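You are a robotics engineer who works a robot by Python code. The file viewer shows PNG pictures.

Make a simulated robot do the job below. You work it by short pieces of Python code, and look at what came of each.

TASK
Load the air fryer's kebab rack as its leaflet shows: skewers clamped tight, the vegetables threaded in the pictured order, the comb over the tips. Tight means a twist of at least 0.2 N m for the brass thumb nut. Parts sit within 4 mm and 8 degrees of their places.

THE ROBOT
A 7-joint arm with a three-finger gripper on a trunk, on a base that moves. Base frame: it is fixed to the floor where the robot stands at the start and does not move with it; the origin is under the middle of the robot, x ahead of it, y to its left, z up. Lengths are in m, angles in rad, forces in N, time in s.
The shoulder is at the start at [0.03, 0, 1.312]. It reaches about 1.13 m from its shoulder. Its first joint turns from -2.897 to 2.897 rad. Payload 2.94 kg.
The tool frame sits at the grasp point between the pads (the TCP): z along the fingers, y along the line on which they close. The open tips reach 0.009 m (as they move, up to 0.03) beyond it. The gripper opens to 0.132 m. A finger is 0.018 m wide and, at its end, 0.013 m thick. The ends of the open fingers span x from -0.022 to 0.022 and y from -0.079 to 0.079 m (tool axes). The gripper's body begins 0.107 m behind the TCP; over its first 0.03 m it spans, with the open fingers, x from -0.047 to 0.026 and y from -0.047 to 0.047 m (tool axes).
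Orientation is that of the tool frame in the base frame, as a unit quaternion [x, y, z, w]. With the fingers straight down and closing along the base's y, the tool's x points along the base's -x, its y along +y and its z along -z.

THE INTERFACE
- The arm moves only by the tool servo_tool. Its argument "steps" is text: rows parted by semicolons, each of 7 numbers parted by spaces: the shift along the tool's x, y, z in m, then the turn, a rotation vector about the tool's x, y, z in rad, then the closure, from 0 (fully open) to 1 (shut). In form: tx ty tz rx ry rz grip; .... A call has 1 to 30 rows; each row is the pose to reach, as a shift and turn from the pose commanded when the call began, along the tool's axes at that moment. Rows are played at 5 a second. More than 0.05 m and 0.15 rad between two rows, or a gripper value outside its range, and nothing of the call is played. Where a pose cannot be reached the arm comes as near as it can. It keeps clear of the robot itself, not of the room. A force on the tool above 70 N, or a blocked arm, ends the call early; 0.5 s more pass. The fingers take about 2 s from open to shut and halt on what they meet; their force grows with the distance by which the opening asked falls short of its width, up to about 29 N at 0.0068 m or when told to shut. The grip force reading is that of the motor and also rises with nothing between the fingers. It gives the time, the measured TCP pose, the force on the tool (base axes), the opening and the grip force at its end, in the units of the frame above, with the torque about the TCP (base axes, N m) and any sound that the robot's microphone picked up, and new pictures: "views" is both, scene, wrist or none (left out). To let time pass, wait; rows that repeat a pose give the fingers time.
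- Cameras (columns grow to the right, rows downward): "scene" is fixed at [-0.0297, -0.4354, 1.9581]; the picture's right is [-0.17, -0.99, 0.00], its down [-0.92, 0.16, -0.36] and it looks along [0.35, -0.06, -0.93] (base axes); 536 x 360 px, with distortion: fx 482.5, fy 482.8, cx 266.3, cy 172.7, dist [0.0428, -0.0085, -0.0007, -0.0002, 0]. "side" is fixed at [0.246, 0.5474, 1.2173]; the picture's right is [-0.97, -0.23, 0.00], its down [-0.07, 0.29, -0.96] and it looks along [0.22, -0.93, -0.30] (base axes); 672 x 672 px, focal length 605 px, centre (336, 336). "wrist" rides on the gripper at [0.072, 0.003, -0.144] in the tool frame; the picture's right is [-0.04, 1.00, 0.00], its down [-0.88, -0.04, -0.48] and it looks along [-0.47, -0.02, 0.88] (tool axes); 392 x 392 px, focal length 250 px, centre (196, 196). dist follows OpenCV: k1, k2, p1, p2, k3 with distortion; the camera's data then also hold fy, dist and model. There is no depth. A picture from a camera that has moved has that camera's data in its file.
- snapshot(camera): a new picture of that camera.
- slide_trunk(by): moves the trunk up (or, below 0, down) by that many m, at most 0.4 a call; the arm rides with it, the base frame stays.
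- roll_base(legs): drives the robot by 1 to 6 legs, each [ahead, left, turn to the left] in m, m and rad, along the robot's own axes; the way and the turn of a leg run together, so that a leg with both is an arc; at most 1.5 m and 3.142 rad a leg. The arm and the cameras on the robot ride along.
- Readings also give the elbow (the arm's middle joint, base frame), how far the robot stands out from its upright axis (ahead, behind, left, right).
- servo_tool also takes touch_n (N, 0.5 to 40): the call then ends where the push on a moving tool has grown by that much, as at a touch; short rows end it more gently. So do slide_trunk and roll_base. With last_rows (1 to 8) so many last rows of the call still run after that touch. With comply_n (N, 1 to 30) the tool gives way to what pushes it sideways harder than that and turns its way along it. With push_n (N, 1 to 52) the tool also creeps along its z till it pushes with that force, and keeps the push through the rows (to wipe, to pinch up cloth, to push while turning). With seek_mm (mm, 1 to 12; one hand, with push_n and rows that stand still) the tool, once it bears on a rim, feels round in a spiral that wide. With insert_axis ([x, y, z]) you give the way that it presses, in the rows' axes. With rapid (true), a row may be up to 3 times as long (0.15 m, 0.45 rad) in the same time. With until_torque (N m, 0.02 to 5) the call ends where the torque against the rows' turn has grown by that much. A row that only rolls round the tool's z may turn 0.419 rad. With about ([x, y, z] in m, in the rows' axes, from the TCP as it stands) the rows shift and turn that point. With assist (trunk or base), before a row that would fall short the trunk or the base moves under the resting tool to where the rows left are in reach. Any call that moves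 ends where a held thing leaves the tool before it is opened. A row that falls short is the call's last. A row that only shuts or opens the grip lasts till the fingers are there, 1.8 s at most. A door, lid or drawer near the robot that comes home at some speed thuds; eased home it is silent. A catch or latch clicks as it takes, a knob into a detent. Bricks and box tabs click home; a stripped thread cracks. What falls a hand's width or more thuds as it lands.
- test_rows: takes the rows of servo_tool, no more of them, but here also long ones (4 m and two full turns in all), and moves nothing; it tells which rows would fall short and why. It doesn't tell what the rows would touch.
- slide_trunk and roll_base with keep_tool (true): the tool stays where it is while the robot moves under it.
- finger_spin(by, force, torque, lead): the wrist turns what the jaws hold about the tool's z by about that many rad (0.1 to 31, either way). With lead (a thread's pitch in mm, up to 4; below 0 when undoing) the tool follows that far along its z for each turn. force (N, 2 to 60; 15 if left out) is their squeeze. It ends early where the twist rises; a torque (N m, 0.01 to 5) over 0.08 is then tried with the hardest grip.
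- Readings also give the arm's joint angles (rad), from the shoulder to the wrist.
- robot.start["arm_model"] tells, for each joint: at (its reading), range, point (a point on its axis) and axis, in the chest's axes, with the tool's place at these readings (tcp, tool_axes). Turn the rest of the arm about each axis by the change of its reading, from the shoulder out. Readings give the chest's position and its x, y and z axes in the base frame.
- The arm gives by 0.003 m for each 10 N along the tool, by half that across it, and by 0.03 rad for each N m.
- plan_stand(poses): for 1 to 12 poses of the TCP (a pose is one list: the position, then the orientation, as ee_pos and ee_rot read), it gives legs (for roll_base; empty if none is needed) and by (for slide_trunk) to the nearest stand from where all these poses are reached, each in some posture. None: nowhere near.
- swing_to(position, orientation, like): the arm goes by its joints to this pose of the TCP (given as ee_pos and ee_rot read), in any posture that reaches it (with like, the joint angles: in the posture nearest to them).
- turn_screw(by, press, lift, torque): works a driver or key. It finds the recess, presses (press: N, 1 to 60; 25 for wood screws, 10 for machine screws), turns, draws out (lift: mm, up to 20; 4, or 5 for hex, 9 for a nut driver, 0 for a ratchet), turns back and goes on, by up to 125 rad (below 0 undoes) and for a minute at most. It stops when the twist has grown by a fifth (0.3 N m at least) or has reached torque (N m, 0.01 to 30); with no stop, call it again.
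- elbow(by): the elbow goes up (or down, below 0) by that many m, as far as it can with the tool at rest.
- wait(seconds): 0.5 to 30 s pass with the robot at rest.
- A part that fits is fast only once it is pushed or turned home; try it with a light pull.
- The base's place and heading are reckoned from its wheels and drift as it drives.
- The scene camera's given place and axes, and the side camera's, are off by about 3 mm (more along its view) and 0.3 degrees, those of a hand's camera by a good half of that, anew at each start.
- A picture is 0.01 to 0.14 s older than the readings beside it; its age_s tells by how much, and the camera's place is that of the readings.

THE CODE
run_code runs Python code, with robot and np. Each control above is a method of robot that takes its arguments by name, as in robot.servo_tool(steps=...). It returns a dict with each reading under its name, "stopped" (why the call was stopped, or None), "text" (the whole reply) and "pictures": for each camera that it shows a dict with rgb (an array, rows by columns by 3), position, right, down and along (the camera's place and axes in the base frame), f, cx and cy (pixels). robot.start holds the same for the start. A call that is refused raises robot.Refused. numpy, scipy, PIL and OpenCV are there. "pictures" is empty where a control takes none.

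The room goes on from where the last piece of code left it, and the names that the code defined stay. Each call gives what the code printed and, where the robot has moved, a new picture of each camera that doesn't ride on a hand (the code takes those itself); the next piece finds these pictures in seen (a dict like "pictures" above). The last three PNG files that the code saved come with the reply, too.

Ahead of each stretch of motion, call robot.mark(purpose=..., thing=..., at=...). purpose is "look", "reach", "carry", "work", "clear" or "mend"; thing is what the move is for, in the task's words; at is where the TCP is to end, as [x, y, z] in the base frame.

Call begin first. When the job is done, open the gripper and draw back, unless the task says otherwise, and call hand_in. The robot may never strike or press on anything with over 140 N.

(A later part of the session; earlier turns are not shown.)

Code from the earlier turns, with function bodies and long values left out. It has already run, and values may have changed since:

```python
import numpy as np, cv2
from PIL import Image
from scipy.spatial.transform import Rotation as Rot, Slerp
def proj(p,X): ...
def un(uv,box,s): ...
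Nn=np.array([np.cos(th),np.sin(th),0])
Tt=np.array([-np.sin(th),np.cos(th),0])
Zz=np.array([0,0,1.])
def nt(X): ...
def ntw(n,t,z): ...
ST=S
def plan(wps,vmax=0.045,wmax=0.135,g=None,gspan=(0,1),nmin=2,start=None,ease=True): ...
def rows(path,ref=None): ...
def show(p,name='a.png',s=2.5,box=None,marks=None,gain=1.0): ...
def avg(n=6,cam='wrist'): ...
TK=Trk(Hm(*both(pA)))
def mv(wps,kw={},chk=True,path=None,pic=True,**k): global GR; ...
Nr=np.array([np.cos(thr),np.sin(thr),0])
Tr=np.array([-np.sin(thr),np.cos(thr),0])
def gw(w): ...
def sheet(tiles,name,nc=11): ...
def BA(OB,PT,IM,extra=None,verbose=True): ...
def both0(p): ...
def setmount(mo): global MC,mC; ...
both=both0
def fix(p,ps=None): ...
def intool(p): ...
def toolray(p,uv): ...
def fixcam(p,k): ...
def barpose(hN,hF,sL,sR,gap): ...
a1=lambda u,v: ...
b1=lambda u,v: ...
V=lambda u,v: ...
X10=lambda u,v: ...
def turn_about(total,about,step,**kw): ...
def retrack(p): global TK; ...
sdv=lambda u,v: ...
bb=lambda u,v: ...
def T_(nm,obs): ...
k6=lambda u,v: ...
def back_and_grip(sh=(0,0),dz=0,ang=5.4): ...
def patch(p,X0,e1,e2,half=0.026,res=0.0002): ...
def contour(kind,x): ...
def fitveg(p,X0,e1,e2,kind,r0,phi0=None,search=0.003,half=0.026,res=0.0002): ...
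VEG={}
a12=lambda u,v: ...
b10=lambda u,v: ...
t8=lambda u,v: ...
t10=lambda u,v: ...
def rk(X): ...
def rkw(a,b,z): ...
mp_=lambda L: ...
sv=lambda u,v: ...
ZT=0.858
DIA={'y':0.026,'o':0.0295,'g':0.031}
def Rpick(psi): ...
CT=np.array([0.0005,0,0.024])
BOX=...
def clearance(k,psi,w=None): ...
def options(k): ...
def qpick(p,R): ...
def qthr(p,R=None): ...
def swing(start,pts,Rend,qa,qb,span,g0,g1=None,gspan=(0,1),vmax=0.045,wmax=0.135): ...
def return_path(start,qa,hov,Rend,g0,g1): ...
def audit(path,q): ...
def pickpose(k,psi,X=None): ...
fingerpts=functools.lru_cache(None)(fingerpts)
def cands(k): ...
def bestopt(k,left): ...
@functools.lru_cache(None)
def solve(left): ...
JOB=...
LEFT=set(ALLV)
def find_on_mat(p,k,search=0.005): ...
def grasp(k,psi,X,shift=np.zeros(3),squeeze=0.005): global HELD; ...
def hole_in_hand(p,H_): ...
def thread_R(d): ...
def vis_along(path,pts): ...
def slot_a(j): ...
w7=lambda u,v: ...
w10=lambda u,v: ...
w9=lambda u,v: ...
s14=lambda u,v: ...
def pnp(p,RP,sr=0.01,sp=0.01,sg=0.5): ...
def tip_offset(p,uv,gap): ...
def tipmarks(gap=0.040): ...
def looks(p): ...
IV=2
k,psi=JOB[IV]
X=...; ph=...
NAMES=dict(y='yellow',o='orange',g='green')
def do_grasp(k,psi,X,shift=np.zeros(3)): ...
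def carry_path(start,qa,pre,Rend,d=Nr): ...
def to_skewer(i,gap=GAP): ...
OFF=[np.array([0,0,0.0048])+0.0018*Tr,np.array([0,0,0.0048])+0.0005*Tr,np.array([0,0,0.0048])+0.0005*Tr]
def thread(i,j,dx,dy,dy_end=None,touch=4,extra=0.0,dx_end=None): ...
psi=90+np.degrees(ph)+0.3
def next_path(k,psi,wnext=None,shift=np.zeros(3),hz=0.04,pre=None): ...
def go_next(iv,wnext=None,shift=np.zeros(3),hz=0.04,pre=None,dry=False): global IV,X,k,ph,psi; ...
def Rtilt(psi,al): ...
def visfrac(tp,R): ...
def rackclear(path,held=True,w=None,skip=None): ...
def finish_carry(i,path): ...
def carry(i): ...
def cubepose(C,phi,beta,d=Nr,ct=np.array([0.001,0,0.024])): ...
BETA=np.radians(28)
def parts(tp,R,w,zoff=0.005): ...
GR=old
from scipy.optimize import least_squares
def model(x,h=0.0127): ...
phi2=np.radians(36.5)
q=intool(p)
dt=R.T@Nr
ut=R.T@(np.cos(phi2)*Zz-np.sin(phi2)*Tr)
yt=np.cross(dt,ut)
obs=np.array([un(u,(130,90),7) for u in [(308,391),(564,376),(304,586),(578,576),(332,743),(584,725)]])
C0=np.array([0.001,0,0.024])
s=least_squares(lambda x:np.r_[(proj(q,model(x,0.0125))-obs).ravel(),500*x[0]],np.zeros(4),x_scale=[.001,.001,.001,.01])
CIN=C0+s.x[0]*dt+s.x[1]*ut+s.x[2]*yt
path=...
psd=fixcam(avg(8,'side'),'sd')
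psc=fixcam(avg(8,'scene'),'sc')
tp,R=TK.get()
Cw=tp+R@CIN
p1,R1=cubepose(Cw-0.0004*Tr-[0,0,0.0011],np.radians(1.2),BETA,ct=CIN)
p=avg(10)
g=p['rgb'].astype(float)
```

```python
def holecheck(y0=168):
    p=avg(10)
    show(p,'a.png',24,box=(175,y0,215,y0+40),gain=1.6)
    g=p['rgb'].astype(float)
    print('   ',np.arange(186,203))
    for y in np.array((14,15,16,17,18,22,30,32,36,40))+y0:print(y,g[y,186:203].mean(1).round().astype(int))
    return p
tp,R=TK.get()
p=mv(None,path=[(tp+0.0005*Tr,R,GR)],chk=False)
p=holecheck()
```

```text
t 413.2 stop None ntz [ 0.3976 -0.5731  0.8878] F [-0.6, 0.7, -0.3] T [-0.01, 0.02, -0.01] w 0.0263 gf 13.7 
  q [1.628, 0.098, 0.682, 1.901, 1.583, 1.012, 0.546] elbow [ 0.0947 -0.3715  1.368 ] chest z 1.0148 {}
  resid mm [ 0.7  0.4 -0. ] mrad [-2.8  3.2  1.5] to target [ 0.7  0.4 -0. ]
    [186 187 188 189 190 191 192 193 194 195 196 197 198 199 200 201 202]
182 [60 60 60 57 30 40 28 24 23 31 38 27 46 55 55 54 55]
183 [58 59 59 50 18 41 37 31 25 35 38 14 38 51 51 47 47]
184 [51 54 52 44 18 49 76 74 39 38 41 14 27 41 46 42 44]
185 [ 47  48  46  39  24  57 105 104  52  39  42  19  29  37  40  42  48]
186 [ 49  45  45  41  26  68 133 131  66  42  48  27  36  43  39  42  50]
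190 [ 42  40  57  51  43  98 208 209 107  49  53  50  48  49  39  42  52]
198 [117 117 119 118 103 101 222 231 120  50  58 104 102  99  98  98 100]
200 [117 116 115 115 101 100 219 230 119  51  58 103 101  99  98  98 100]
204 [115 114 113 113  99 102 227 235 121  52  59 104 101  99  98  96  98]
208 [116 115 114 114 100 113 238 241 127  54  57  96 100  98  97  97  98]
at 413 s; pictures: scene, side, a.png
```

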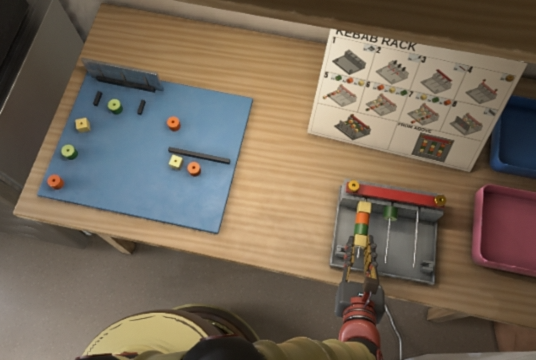

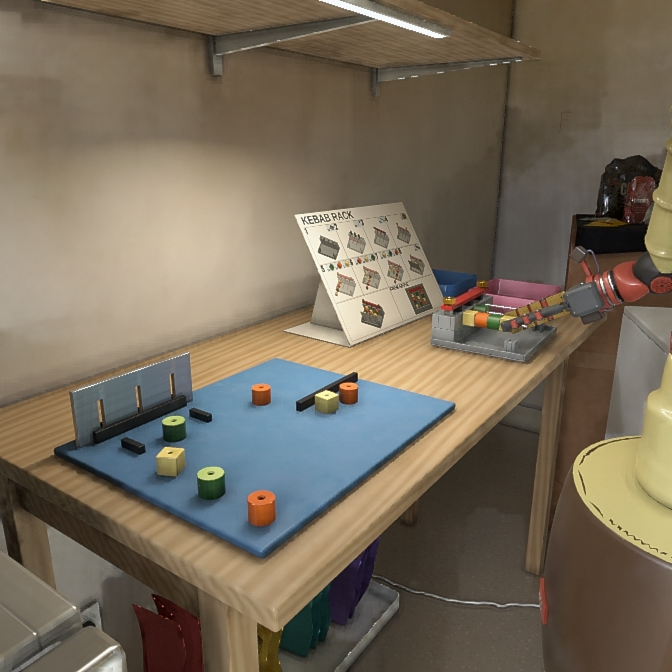

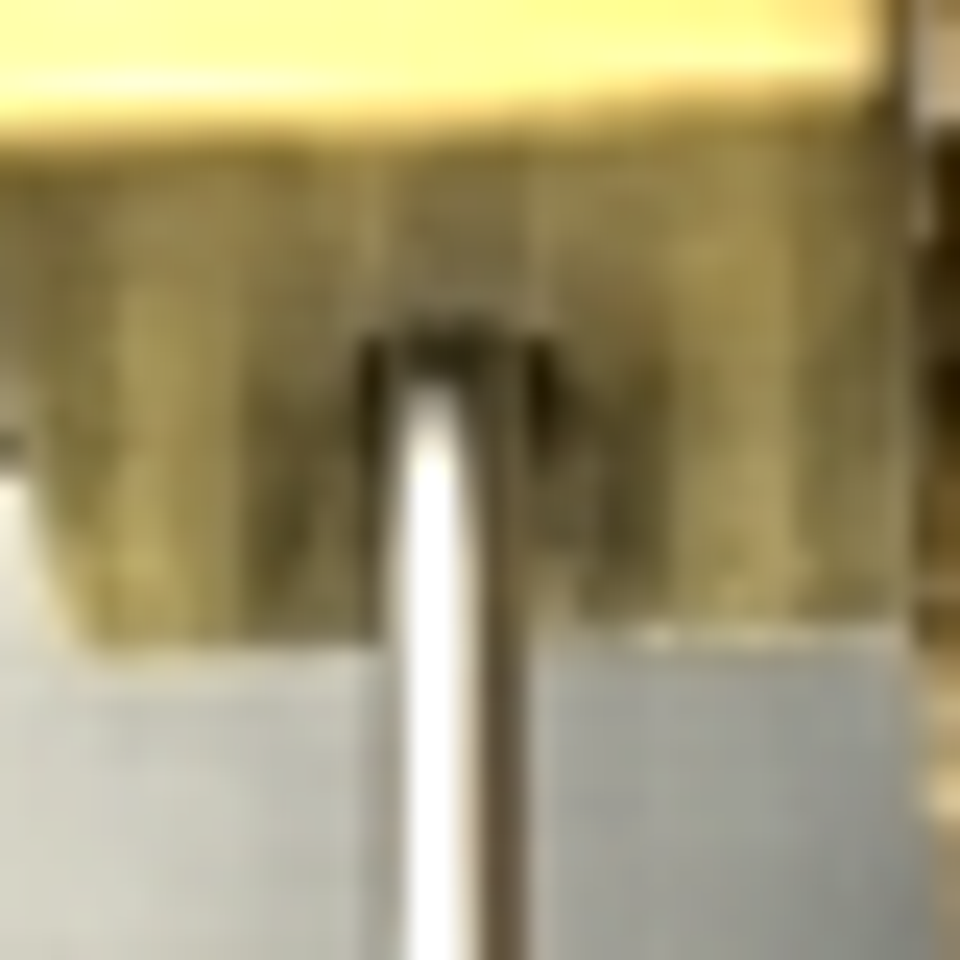

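```python
tp,R=TK.get()
robot.mark(purpose='clear',thing='yellow vegetable on the left skewer',at=list(tp))
p=mv(None,path=[(tp,R,gw(0.039))],chk=False)
show(p,'a.png',7,box=(130,90,270,230))
```

```text
t 414.0 stop None ntz [ 0.3974 -0.573   0.8882] F [-0.1, 0.3, 0.1] T [0.01, -0.01, 0.01] w 0.0389 gf 0.1 
  q [1.628, 0.098, 0.681, 1.902, 1.581, 1.011, 0.548] elbow [ 0.0917 -0.3691  1.3645] chest z 1.0148 {'mean force': [-0.02, 0.08, -0.09]}
   ['mean force: [-0.02, 0.08, -0.09]']
  resid mm [0.3 0.4 0.4] mrad [-2.   3.6  0.6] to target [0.3 0.4 0.4]
at 414 s; pictures: scene, side, a.png
```

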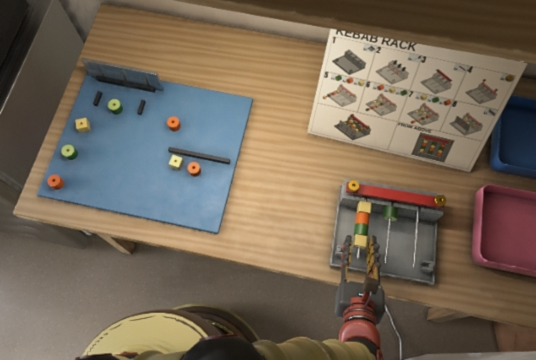

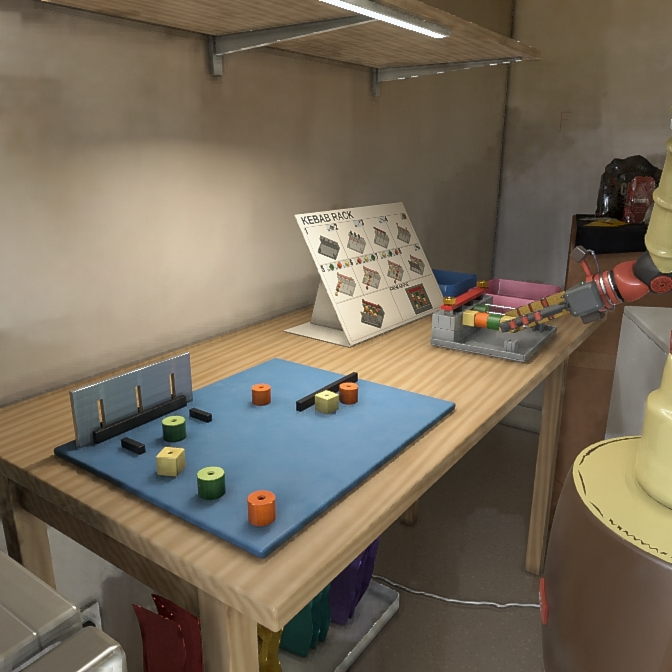

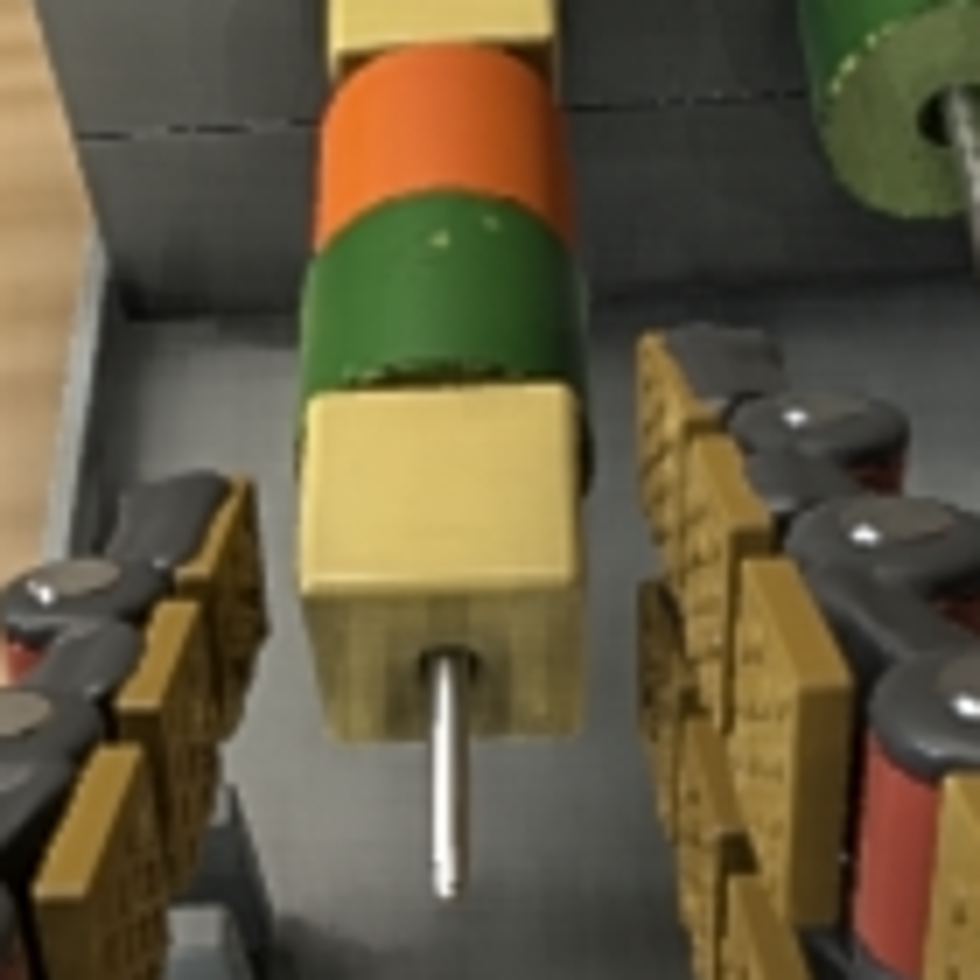

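```python
print(clearance('y_left',np.radians(114.9),0.038),clearance('y_2',np.radians(172.2),0.034))
LEFT.discard('o_3');print(clearance('y_2',np.radians(172.2),0.036),clearance('y_2',np.radians(82.2),0.034));LEFT.add('o_3')
print([(ps,round(clearance('o_3',np.radians(ps),0.039),4)) for ps in range(60,230,10)])
for kk,ps in [('y_left',114.9),('g_left',110),('o_nearleft',110),('g_2',110),('o_2',100),('o_3',190)]:
    pp,Rp=pickpose(kk,np.radians(ps));print(kk,qpick(pp,Rp).round(2),round(clearance(kk,np.radians(ps)),4))
```

```text
0.023699032984220512 -0.0010449652884621744
0.0 0.0
[(60, np.float64(0.0)), (70, np.float64(0.0)), (80, np.float64(0.0)), (90, np.float64(0.0028)), (100, np.float64(0.0)), (110, np.float64(0.0)), (120, np.float64(0.0)), (130, np.float64(0.0)), (140, np.float64(0.0)), (150, np.float64(0.0)), (160, np.float64(0.0)), (170, np.float64(0.0)), (180, np.float64(0.0003)), (190, np.float64(0.0)), (200, np.float64(0.0)), (210, np.float64(0.0)), (220, np.float64(0.0))]
y_left [-0.25  0.42  0.47  1.27 -0.24  1.03  1.89] 0.0233
g_left [-0.34  0.28  0.53  1.42 -0.23  0.99  2.07] 0.0217
o_nearleft [-0.44  0.15  0.59  1.57 -0.23  0.95  2.18] 0.027
g_2 [-0.12  0.5   0.43  1.19 -0.24  1.06  1.83] 0.0196
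o_2 [ 0.11  0.32  0.51  1.38 -0.26  0.96  1.81] 0.0304
o_3 [ 0.35 -0.08  0.62  1.87  0.06  0.53 -0.21] 0.0
at 414 s; pictures: none, as the robot has not moved
```

```python
def clear2(k,psi,w,shift,X=None):
    R=Rpick(np.radians(psi));Xc=(VEG[k]['X'] if X is None else X).copy();Xc[2]=0.845
    P=(fingerpts(w)-CT)@R.T+Xc+shift;Pn=np.c_[P@Nn,P@Tt,P[:,2]];out={}
    for j in LEFT-{k}:
        c=nt(VEG[j]['X']);d=Pn[:,:2]-c[:2]
        h=np.clip(np.linalg.norm(d,axis=1)-(0.0184 if j[0]=='y' else DIA[j[0]]/2),0,None)
        m=np.hypot(h,np.clip(Pn[:,2]-ZT,0,None)).min()
        if m<0.03:out[j]=round(m,4)
    for b_,(n0,n1,t0,t1,zt) in enumerate(BOX):
        lo=np.array([n0,t0,0]);hi=np.array([n1,t1,zt]);m=np.linalg.norm(np.clip(np.maximum(lo-Pn,Pn-hi),0,None),axis=1).min()
        if m<0.03:out[b_]=round(m,4)
    out['floor']=round(Pn[:,2].min()-0.832,4)
    return out
h=np.cos(np.radians(172.2))*Nn+np.sin(np.radians(172.2))*Tt
for sx in (0,0.003,0.004,0.006):
    for sz in (0,0.002,0.004):print(sx,sz,clear2('y_2',172.2,0.034,sx*h+[0,0,sz]))
print(CT,nt(VEG['y_2']['X']),nt(VEG['o_3']['X']))
```

```text
0 0 {'o_3': np.float64(0.0033), 0: np.float64(0.0), 'floor': np.float64(0.0027)}
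0 0.002 {'o_3': np.float64(0.0048), 0: np.float64(0.0), 'floor': np.float64(0.0047)}
0 0.004 {'o_3': np.float64(0.0049), 0: np.float64(0.0008), 'floor': np.float64(0.0067)}
0.003 0 {'o_3': np.float64(0.004), 0: np.float64(0.0027), 'floor': np.float64(0.0027)}
0.003 0.002 {'o_3': np.float64(0.0049), 0: np.float64(0.0027), 'floor': np.float64(0.0047)}
0.003 0.004 {'o_3': np.float64(0.0049), 0: np.float64(0.0028), 'floor': np.float64(0.0067)}
0.004 0 {'o_3': np.float64(0.0042), 0: np.float64(0.0037), 'floor': np.float64(0.0027)}
0.004 0.002 {'o_3': np.float64(0.0049), 0: np.float64(0.0037), 'floor': np.float64(0.0047)}
0.004 0.004 {'o_3': np.float64(0.0049), 0: np.float64(0.0038), 'floor': np.float64(0.0067)}
0.006 0 {'o_3': np.float64(0.0044), 0: np.float64(0.0057), 'floor': np.float64(0.0027)}
0.006 0.002 {'o_3': np.float64(0.0049), 0: np.float64(0.0057), 'floor': np.float64(0.0047)}
0.006 0.004 {'o_3': np.float64(0.0049), 0: np.float64(0.0058), 'floor': np.float64(0.0067)}
[0.0005 0.     0.024 ] [ 0.5331 -0.1018  0.857 ] [ 0.5247 -0.1507  0.857 ]
at 414 s; pictures: none, as the robot has not moved
```

```python
SH=0.0045*h+np.array([0,0,0.002])
def next_path(k,psi,wnext=None,shift=np.zeros(3),hz=0.04,pre=None,wopen=None):
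    tp,R=TK.get();pp,Rp=pickpose(k,np.radians(psi));hov=pp+shift+[0,0,hz]
    wn=wnext or DIA[k[0]]+0.012
    if ST['grasp_force']<2: g0=GR;head=[]
    else: g0=gw(wopen or ST['width']+0.010);head=[(tp,R,g0)]
    return head+return_path((tp,R),np.array(ST['joint angles']),hov,Rp,g0,gw(wn))
def go_next(iv,wnext=None,shift=np.zeros(3),hz=0.04,pre=None,dry=False):
    global IV,k,psi,X,ph
    IV=iv;k,psi=JOB[IV]
    path=next_path(k,psi,wnext,shift,hz,pre)
    Q=audit(path,ST['joint angles']);print('rack',rackclear([(a-[0,0,0.005],b,c) for a,b,c in path[:14]],held=False))
    if len(path)>30:print('too long');return path
    tr=robot.test_rows(steps=rows(path,TK.get()))['text'];print(tr,'clear',clear2(k,psi,wnext or DIA[k[0]]+0.012,shift))
    if dry or not tr.startswith('every row'):return path
    robot.mark(purpose='reach',thing=NAMES[k[0]]+' vegetable',at=list(path[-1][0]))
    p=mv(None,path=path,chk=False)
    show(p,'a.png',2.5)
    X,ph,vis=find_on_mat(p,k);Image.fromarray(vis).save('b.png')
    psc=fixcam(avg(8,'scene'),'sc');show(psc,'c.png',8,box=(325,175,450,290))
    return p
p=go_next(5,wnext=0.034,shift=SH,hz=0.036)
```

```text
rows 27 shelf 0.17 ikerr 0.0 qend [ 0.2  -0.07  0.52  1.87 -0.11  0.62  0.39] maxdq [0.07 0.03 0.05 0.04 0.13 0.06 0.08]
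  wrist dist min 0.432 wrist z min 1.035 qmin [ 0.2  -0.09  0.4   1.74 -0.11  0.62  0.33] qmax [1.66 0.09 0.65 1.92 1.55 1.15 0.72]
  low z [0.875 0.905 0.913 0.92  0.926 0.932 0.938 0.943 0.946 0.948 0.95  0.951 0.952 0.952 0.952 0.951 0.949 0.945 0.94  0.935 0.929 0.923 0.916 0.908 0.9   0.88  0.867]
rack [0.    0.011 0.015 0.02  0.027 0.035 0.049 0.064 0.065 0.079 0.09  0.09  0.09  0.09 ]
every row is in reach clear {'o_3': np.float64(0.0049), 0: np.float64(0.0042), 'floor': np.float64(0.0047)}
t 421.2 stop None ntz [ 0.5241 -0.0995  0.9068] F [0.3, -0.5, -0.2] T [0.0, -0.01, 0.0] w 0.035 gf 0.1 
  q [0.197, -0.082, 0.529, 1.874, -0.106, 0.625, 0.393] elbow [ 0.1415 -0.148   1.4199] chest z 1.015 {}
  resid mm [-0.3  0.3 -0. ] mrad [ 0.7  4.1 -3. ] to target [-0.3  0.3 -0. ]
  found y_2 [ 0.5315 -0.1016  0.858 ] moved [-1.7  0.2  0. ] dia 0.0267 ang 81.8
at 421 s; pictures: scene, side, a.png, b.png, c.png
```

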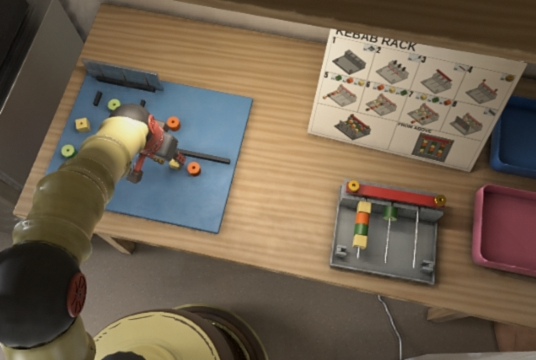

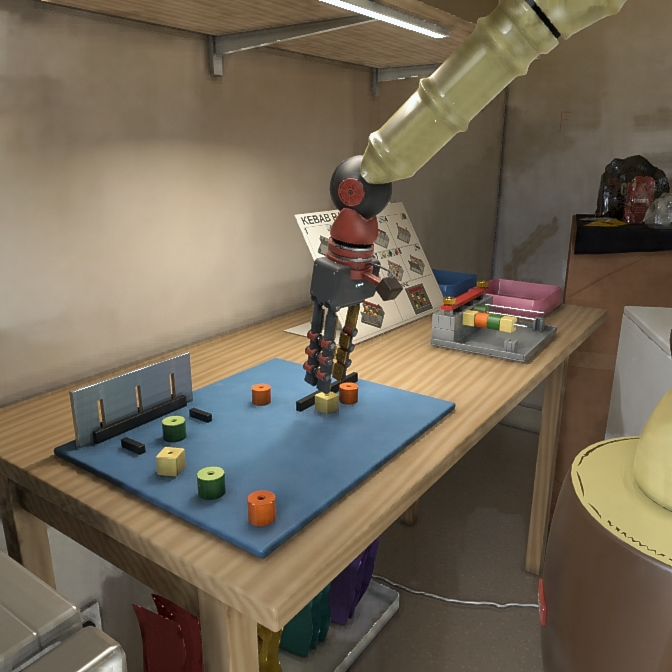

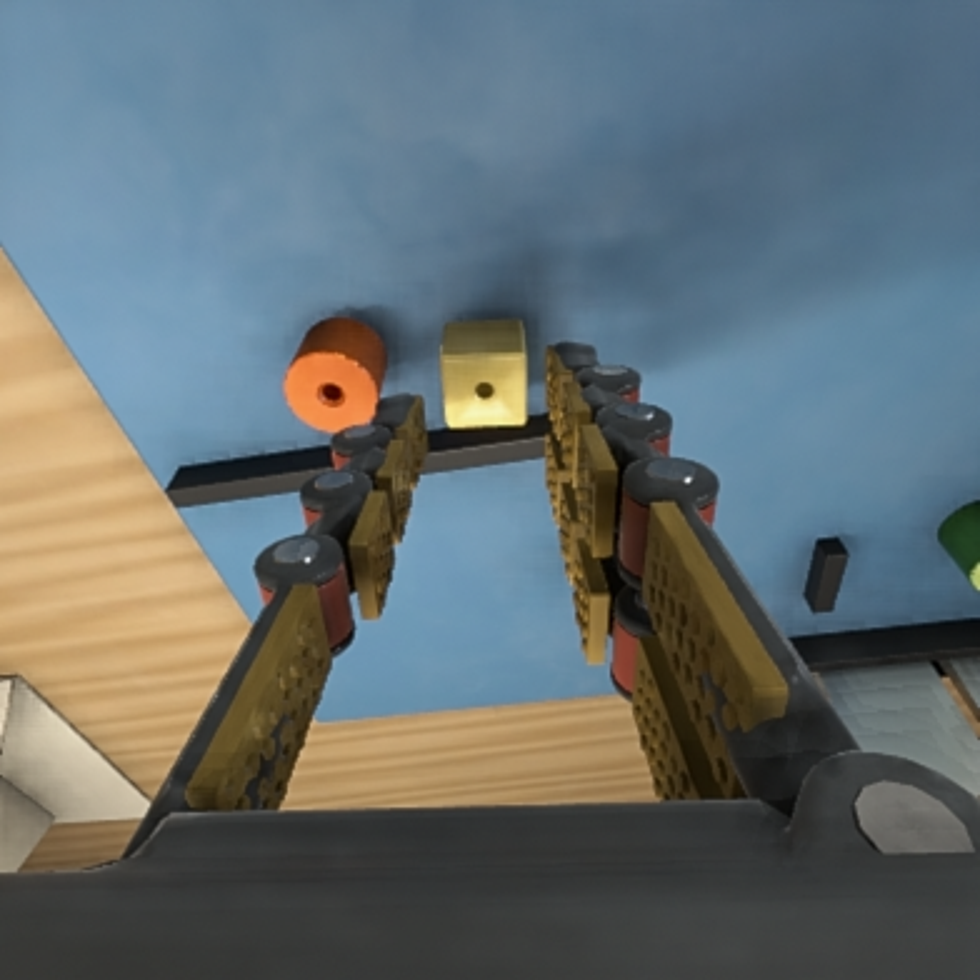

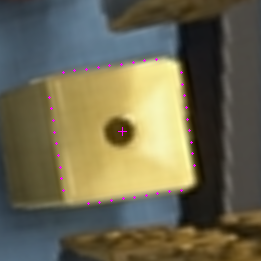

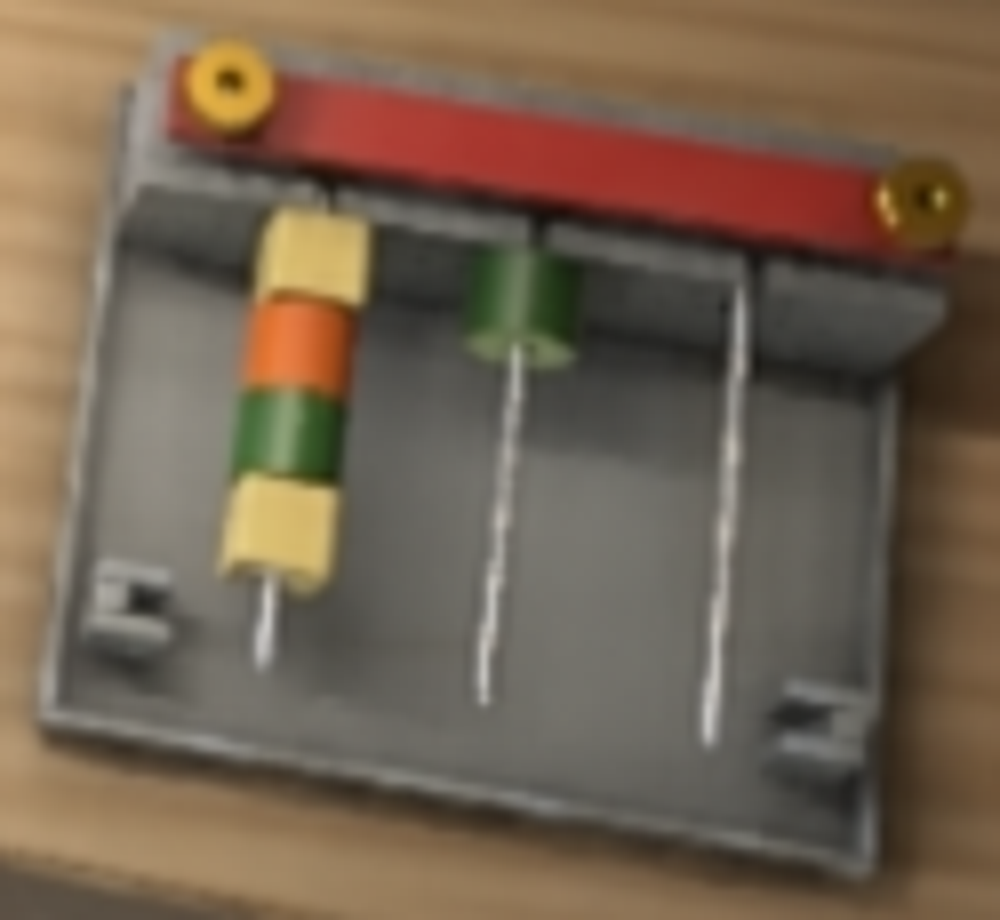

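```python
def grasp(k,psi,X,shift=np.zeros(3),squeeze=0.005,kw={}):
    global HELD
    pp,Rp=pickpose(k,np.radians(psi),X);pp=pp+shift
    g=gw(DIA[k[0]]-squeeze)
    path=plan([(pp,Rp)],start=TK.get(),vmax=0.014)+[(pp,Rp,g)]
    p=mv(None,path=path,chk=False,kw=kw)
    if ST['stopped']:return p,p['rgb']
    tp,R=both(p);R=Rot.from_matrix([R,TK.get()[1]]).mean().as_matrix()
    a=R.T@-Zz;zt=(tp[2]+TK.get()[0][2])/2
    c0=R.T@(np.r_[X[:2],ZT]-np.r_[tp[:2],zt]);ey=np.array([0,1.,0]);ey-=a*(a@ey);ey/=np.linalg.norm(ey);ex=np.cross(ey,a)
    c0=c0-ey*(c0@ey)
    c,r_,ph,vis=fitveg(intool(p),c0,ey,-ex,'s' if k[0]=='y' else 'c',VEG[k]['r'],phi0=0 if k[0]=='y' else None,search=0.002)
    HELD=dict(k=k,c=c,a=a,ex=ex,ey=ey,r=r_,pic=p);LEFT.discard(k)
    print('  in hand: top centre',c,'axis',a,'dia',round(2*r_,4),'ph',round(ph,3))
    return p,vis
def do_grasp(k,psi,X,shift=np.zeros(3),kw={}):
    pp,Rp=pickpose(k,np.radians(psi),X)
    robot.mark(purpose='reach',thing=NAMES[k[0]]+' vegetable',at=list(pp+shift))
    p,vis=grasp(k,psi,X,shift,kw=kw)
    if ST['stopped']:show(p,'a.png',2.5);return p
    c_fit=HELD['c'].copy();c_h,uv=hole_in_hand(p,HELD);print('fit',c_fit,'hole',c_h)
    HELD['c_fit']=c_fit;HELD['c_h']=c_h
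    HELD['c']=c_h if k[0]=='y' else c_fit
    Image.fromarray(vis).save('b.png')
    show(intool(p),'a.png',7,box=(140,70,280,210),marks=np.array([c_h,c_fit]))
    return p
X=X+0.0007*Nn;psi=171.9
p=do_grasp(k,psi,X,SH,kw=dict(touch_n=4))
```

```text
t 424.5 stop None ntz [ 0.5246 -0.1014  0.87  ] F [-0.5, 0.1, -0.3] T [-0.02, -0.02, -0.03] w 0.0262 gf 16.4 
  q [0.199, -0.054, 0.572, 1.885, -0.124, 0.536, 0.412] elbow [ 0.1608 -0.1491  1.416 ] chest z 1.015 {}
  resid mm [ 1.  -0.8 -0. ] mrad [ 2.2 -3.   2. ] to target [ 1.  -0.8 -0. ]
  in hand: top centre [-0.0062 -0.0002  0.0142] axis [ 0.2093 -0.0014  0.9779] dia 0.0257 ph 0.005
fit [-0.0062 -0.0002  0.0142] hole [-0.0057  0.0002  0.0141]
at 425 s; pictures: scene, side, b.png, a.png
```

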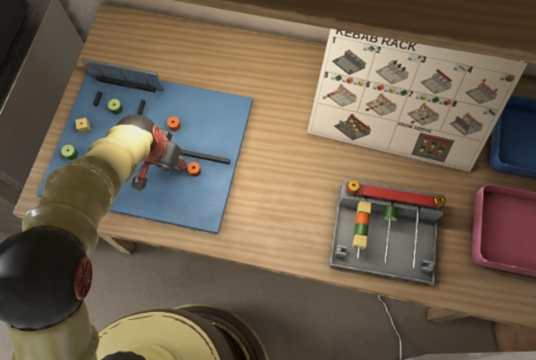

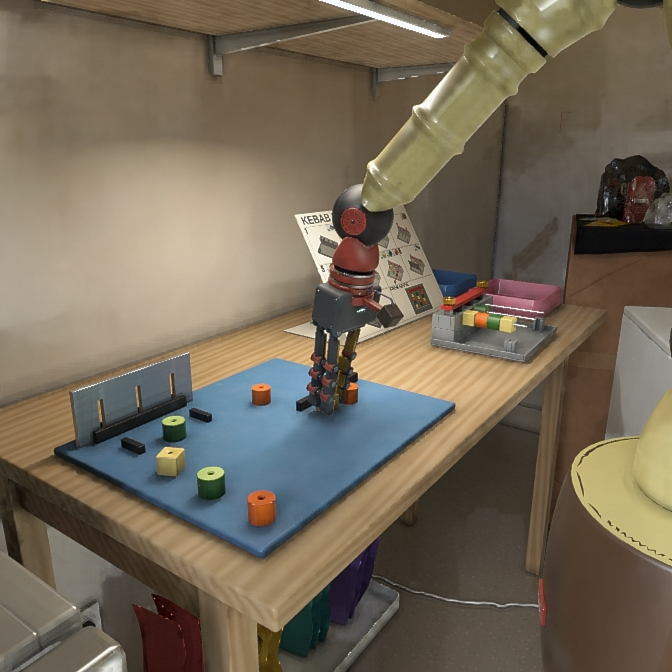

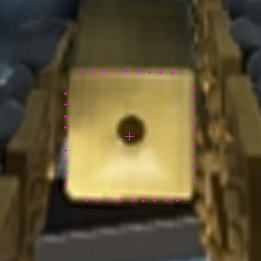

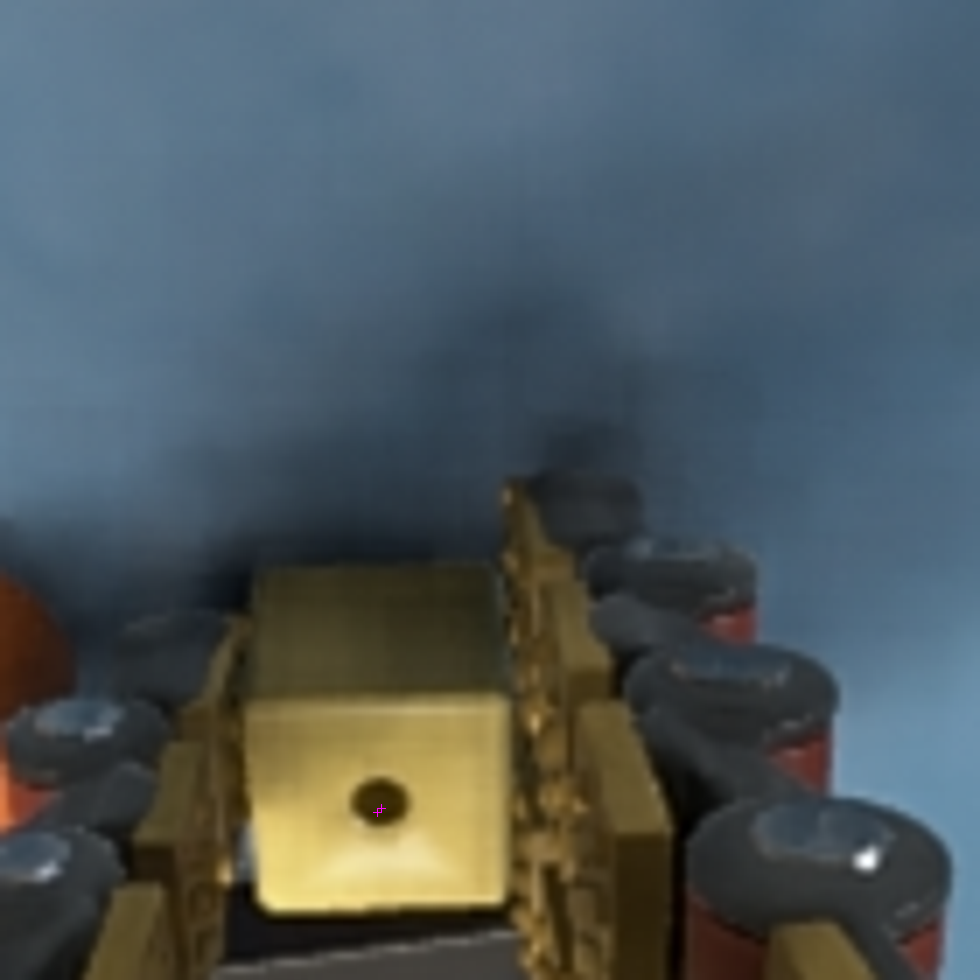

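```python
def carry_path(start,qa,pre,Rend,d=Nr):
    p0=start[0];a=nt(p0);pb=pre-0.012*d;b=nt(pb)
    pts=[p0+[0,0,0.05],ntw(0.5*a[0]+0.21,0.55*a[1]+0.45*b[1],0.985),pb+0.05*Tr+0.014*Nr+[0,0,0.052],pb]
    for vm,wm in ((0.045,0.135),(0.048,0.146)):
        path=swing(start,pts,Rend,qa,qthr(pb,Rend),(0.8,3.3),GR,vmax=vm,wmax=wm)
        if len(path)<=28:break
    return path+[(pre-0.005*d,Rend,GR),(pre,Rend,GR)]
OFF[1]=np.array([0,0,0.005])+0.0023*Tr
p=carry(1)
```

```text
rows 30 shelf 0.164 ikerr 0.0 qend [1.91 0.34 0.66 1.77 1.5  1.37 0.39] maxdq [0.09 0.09 0.04 0.08 0.11 0.1  0.06]
  wrist dist min 0.444 wrist z min 0.947 qmin [ 0.21 -0.08  0.4   1.69 -0.11  0.58  0.39] qmax [1.94 0.34 0.66 1.88 1.5  1.38 0.63]
  low z [0.854 0.882 0.893 0.902 0.911 0.919 0.926 0.933 0.938 0.943 0.947 0.949 0.951 0.95  0.949 0.947 0.945 0.943 0.94  0.937 0.933 0.929 0.924 0.919 0.914 0.903 0.875 0.863 0.863 0.863]
rack [0.09  0.09  0.09  0.09  0.09  0.09  0.09  0.09  0.09  0.09  0.09  0.09  0.09  0.09  0.09  0.09  0.09  0.09  0.087 0.073 0.06  0.055 0.052 0.05  0.049 0.05  0.044 0.037 0.033 0.03 ]
every row is in reach
t 431.5 stop None ntz [ 0.3071 -0.6357  0.8913] F [-0.5, 0.6, -0.1] T [0.02, -0.02, 0.01] w 0.0262 gf 16.8 
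  q [1.908, 0.311, 0.674, 1.784, 1.51, 1.372, 0.375] elbow [ 0.0392 -0.4436  1.3186] chest z 1.0144 {}
  resid mm [0.1 0.3 0.7] mrad [-4.3 -2.1  0.7] to target [0.1 0.3 0.7]
tk [-0.1902  0.0023  0.8822] axis [1.     0.     0.0001]
meas [-0.19    0.0026  0.8828] axis [1.     0.0007 0.002 ]
[array([444.6, 903.4]), array([443.3, 515.8]), array([442.6, 303.1]), array([442.1, 145.5])]
at 432 s; pictures: scene, side, a.png, b.png
```

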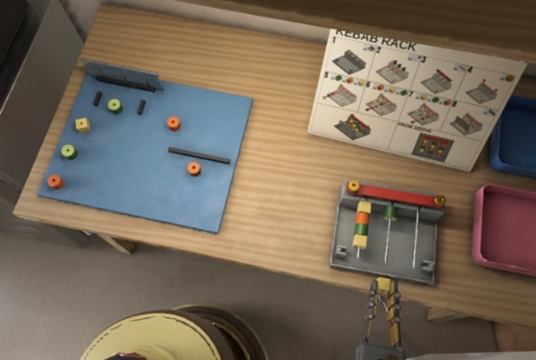

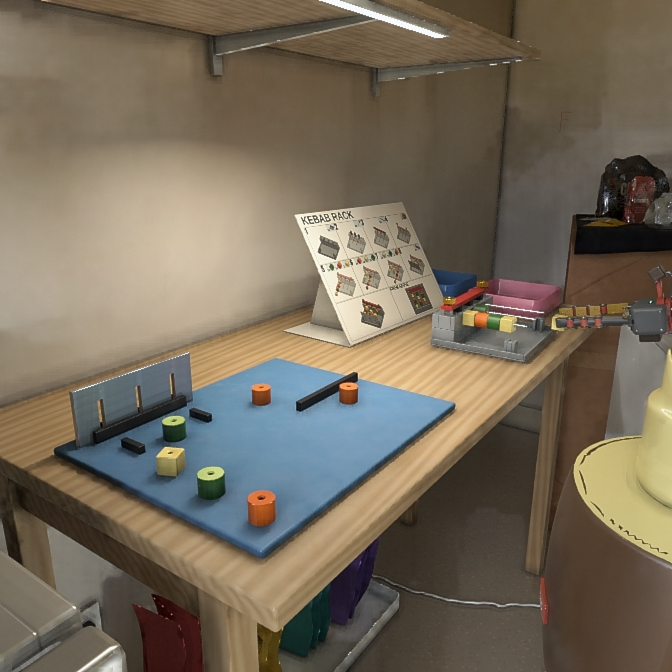

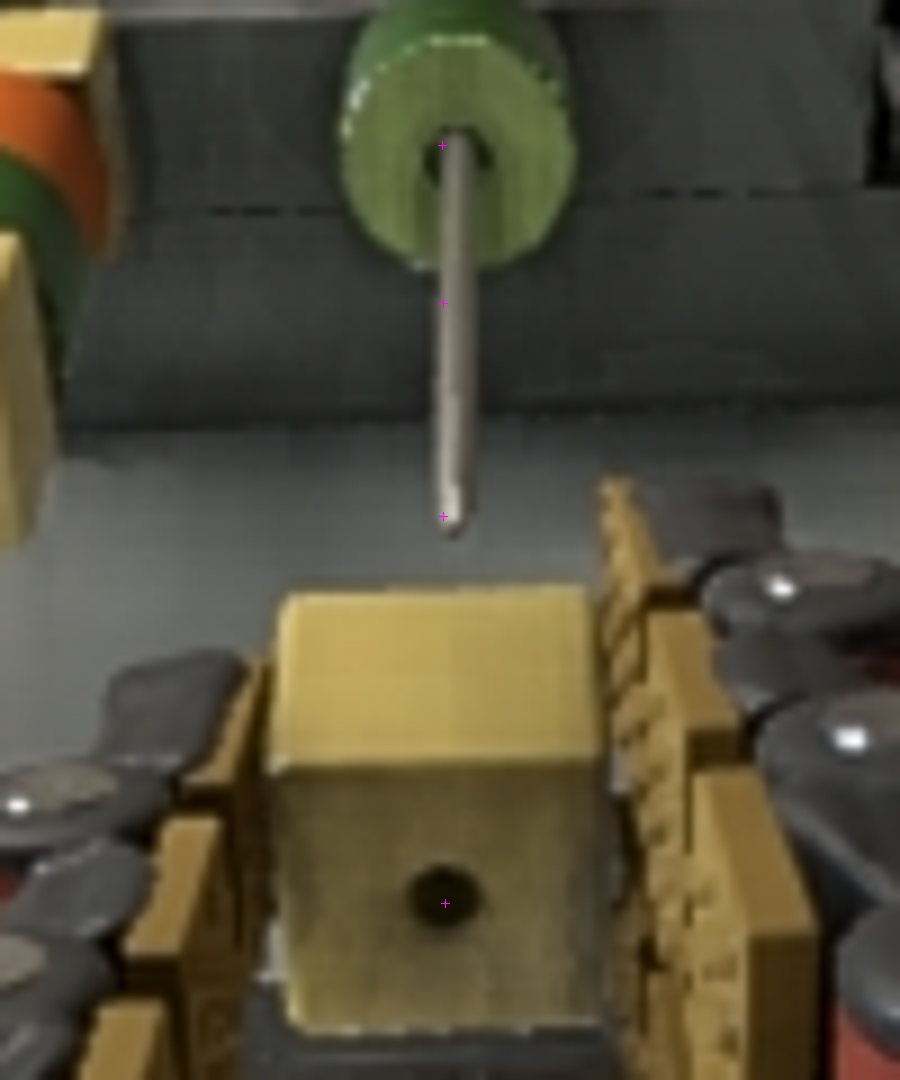

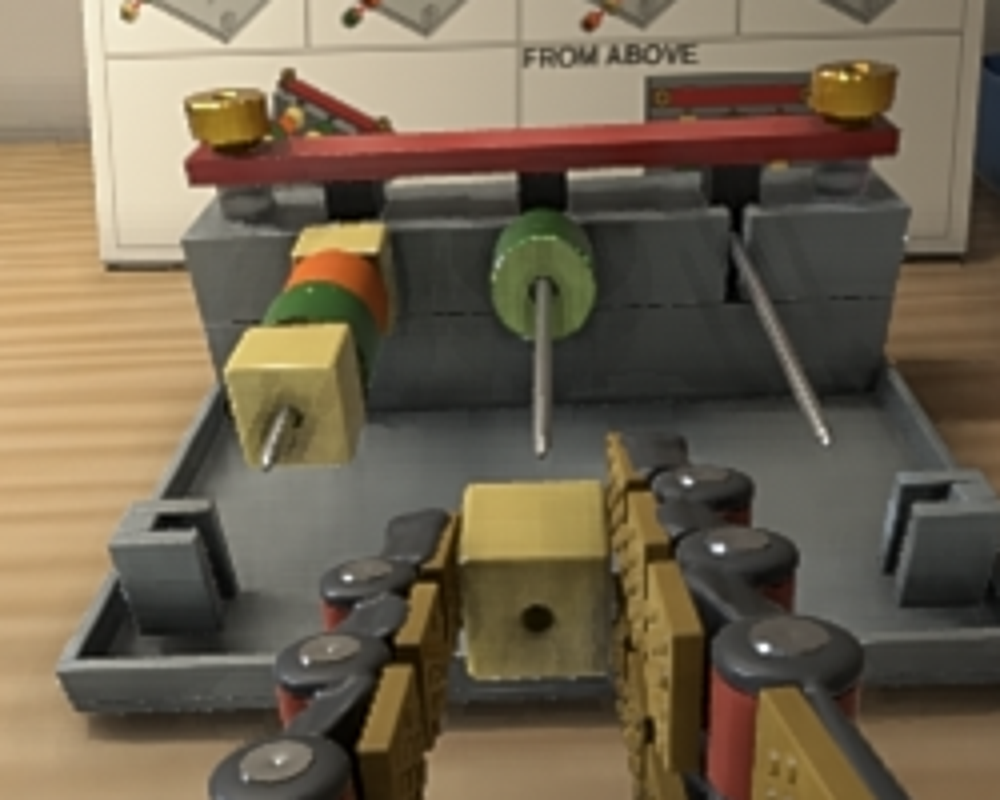

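```python
p=thread(1,1,-0.0010,0.0011,0.0025,dx_end=-0.0012)
looks(p)
pc=holecheck(170)
```

```text
t 438.2 stop None ntz [ 0.4487 -0.6355  0.8895] F [0.1, -1.1, -0.1] T [0.02, 0.02, 0.01] w 0.0262 gf 16.5 
  q [1.618, 0.349, 0.661, 1.717, 1.768, 1.258, 0.408] elbow [ 0.1175 -0.4438  1.3101] chest z 1.0146 {}
  resid mm [ 1.5 -0.2 -0.7] mrad [-3.7 -0.5  0. ] to target [ 1.5 -0.2 -0.7]
  rows 16 centre tk [-0.0624 -0.0002  0.8809] meas [-0.0612 -0.0004  0.8803] slot -0.062200000000000005
    [186 187 188 189 190 191 192 193 194 195 196 197 198 199 200 201 202]
184 [42 41 40 38 35 49 64 53 37 44 21 10 30 39 39 36 47]
185 [36 39 36 35 41 58 76 63 41 46 22  9 27 29 34 36 48]
186 [36 40 37 34 52 65 87 72 45 49 25 13 32 26 32 37 51]
187 [ 35  40  37  36  56  73 100  81  50  52  32  26  39  30  33  39  55]
188 [ 34  38  34  37  59  79 109  87  52  52  36  32  39  33  33  38  57]
192 [ 24  32  39  35  71 110 138 100  57  49  46  46  42  31  30  36  61]
200 [ 66  67  67  66  73 105 131  93  64  54  60  61  63  60  58  59  61]
202 [ 67  68  66  64  75 108 125  88  66  56  62  66  67  63  62  62  61]
206 [ 73  72  73  75  81 115 113  85  65  56  70  74  75  74  72  73  72]
210 [ 77  78  78  74  85 122 103  79  62  58  76  77  77  77  76  77  78]
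at 438 s; pictures: scene, side, b.png, c.png, a.png
```

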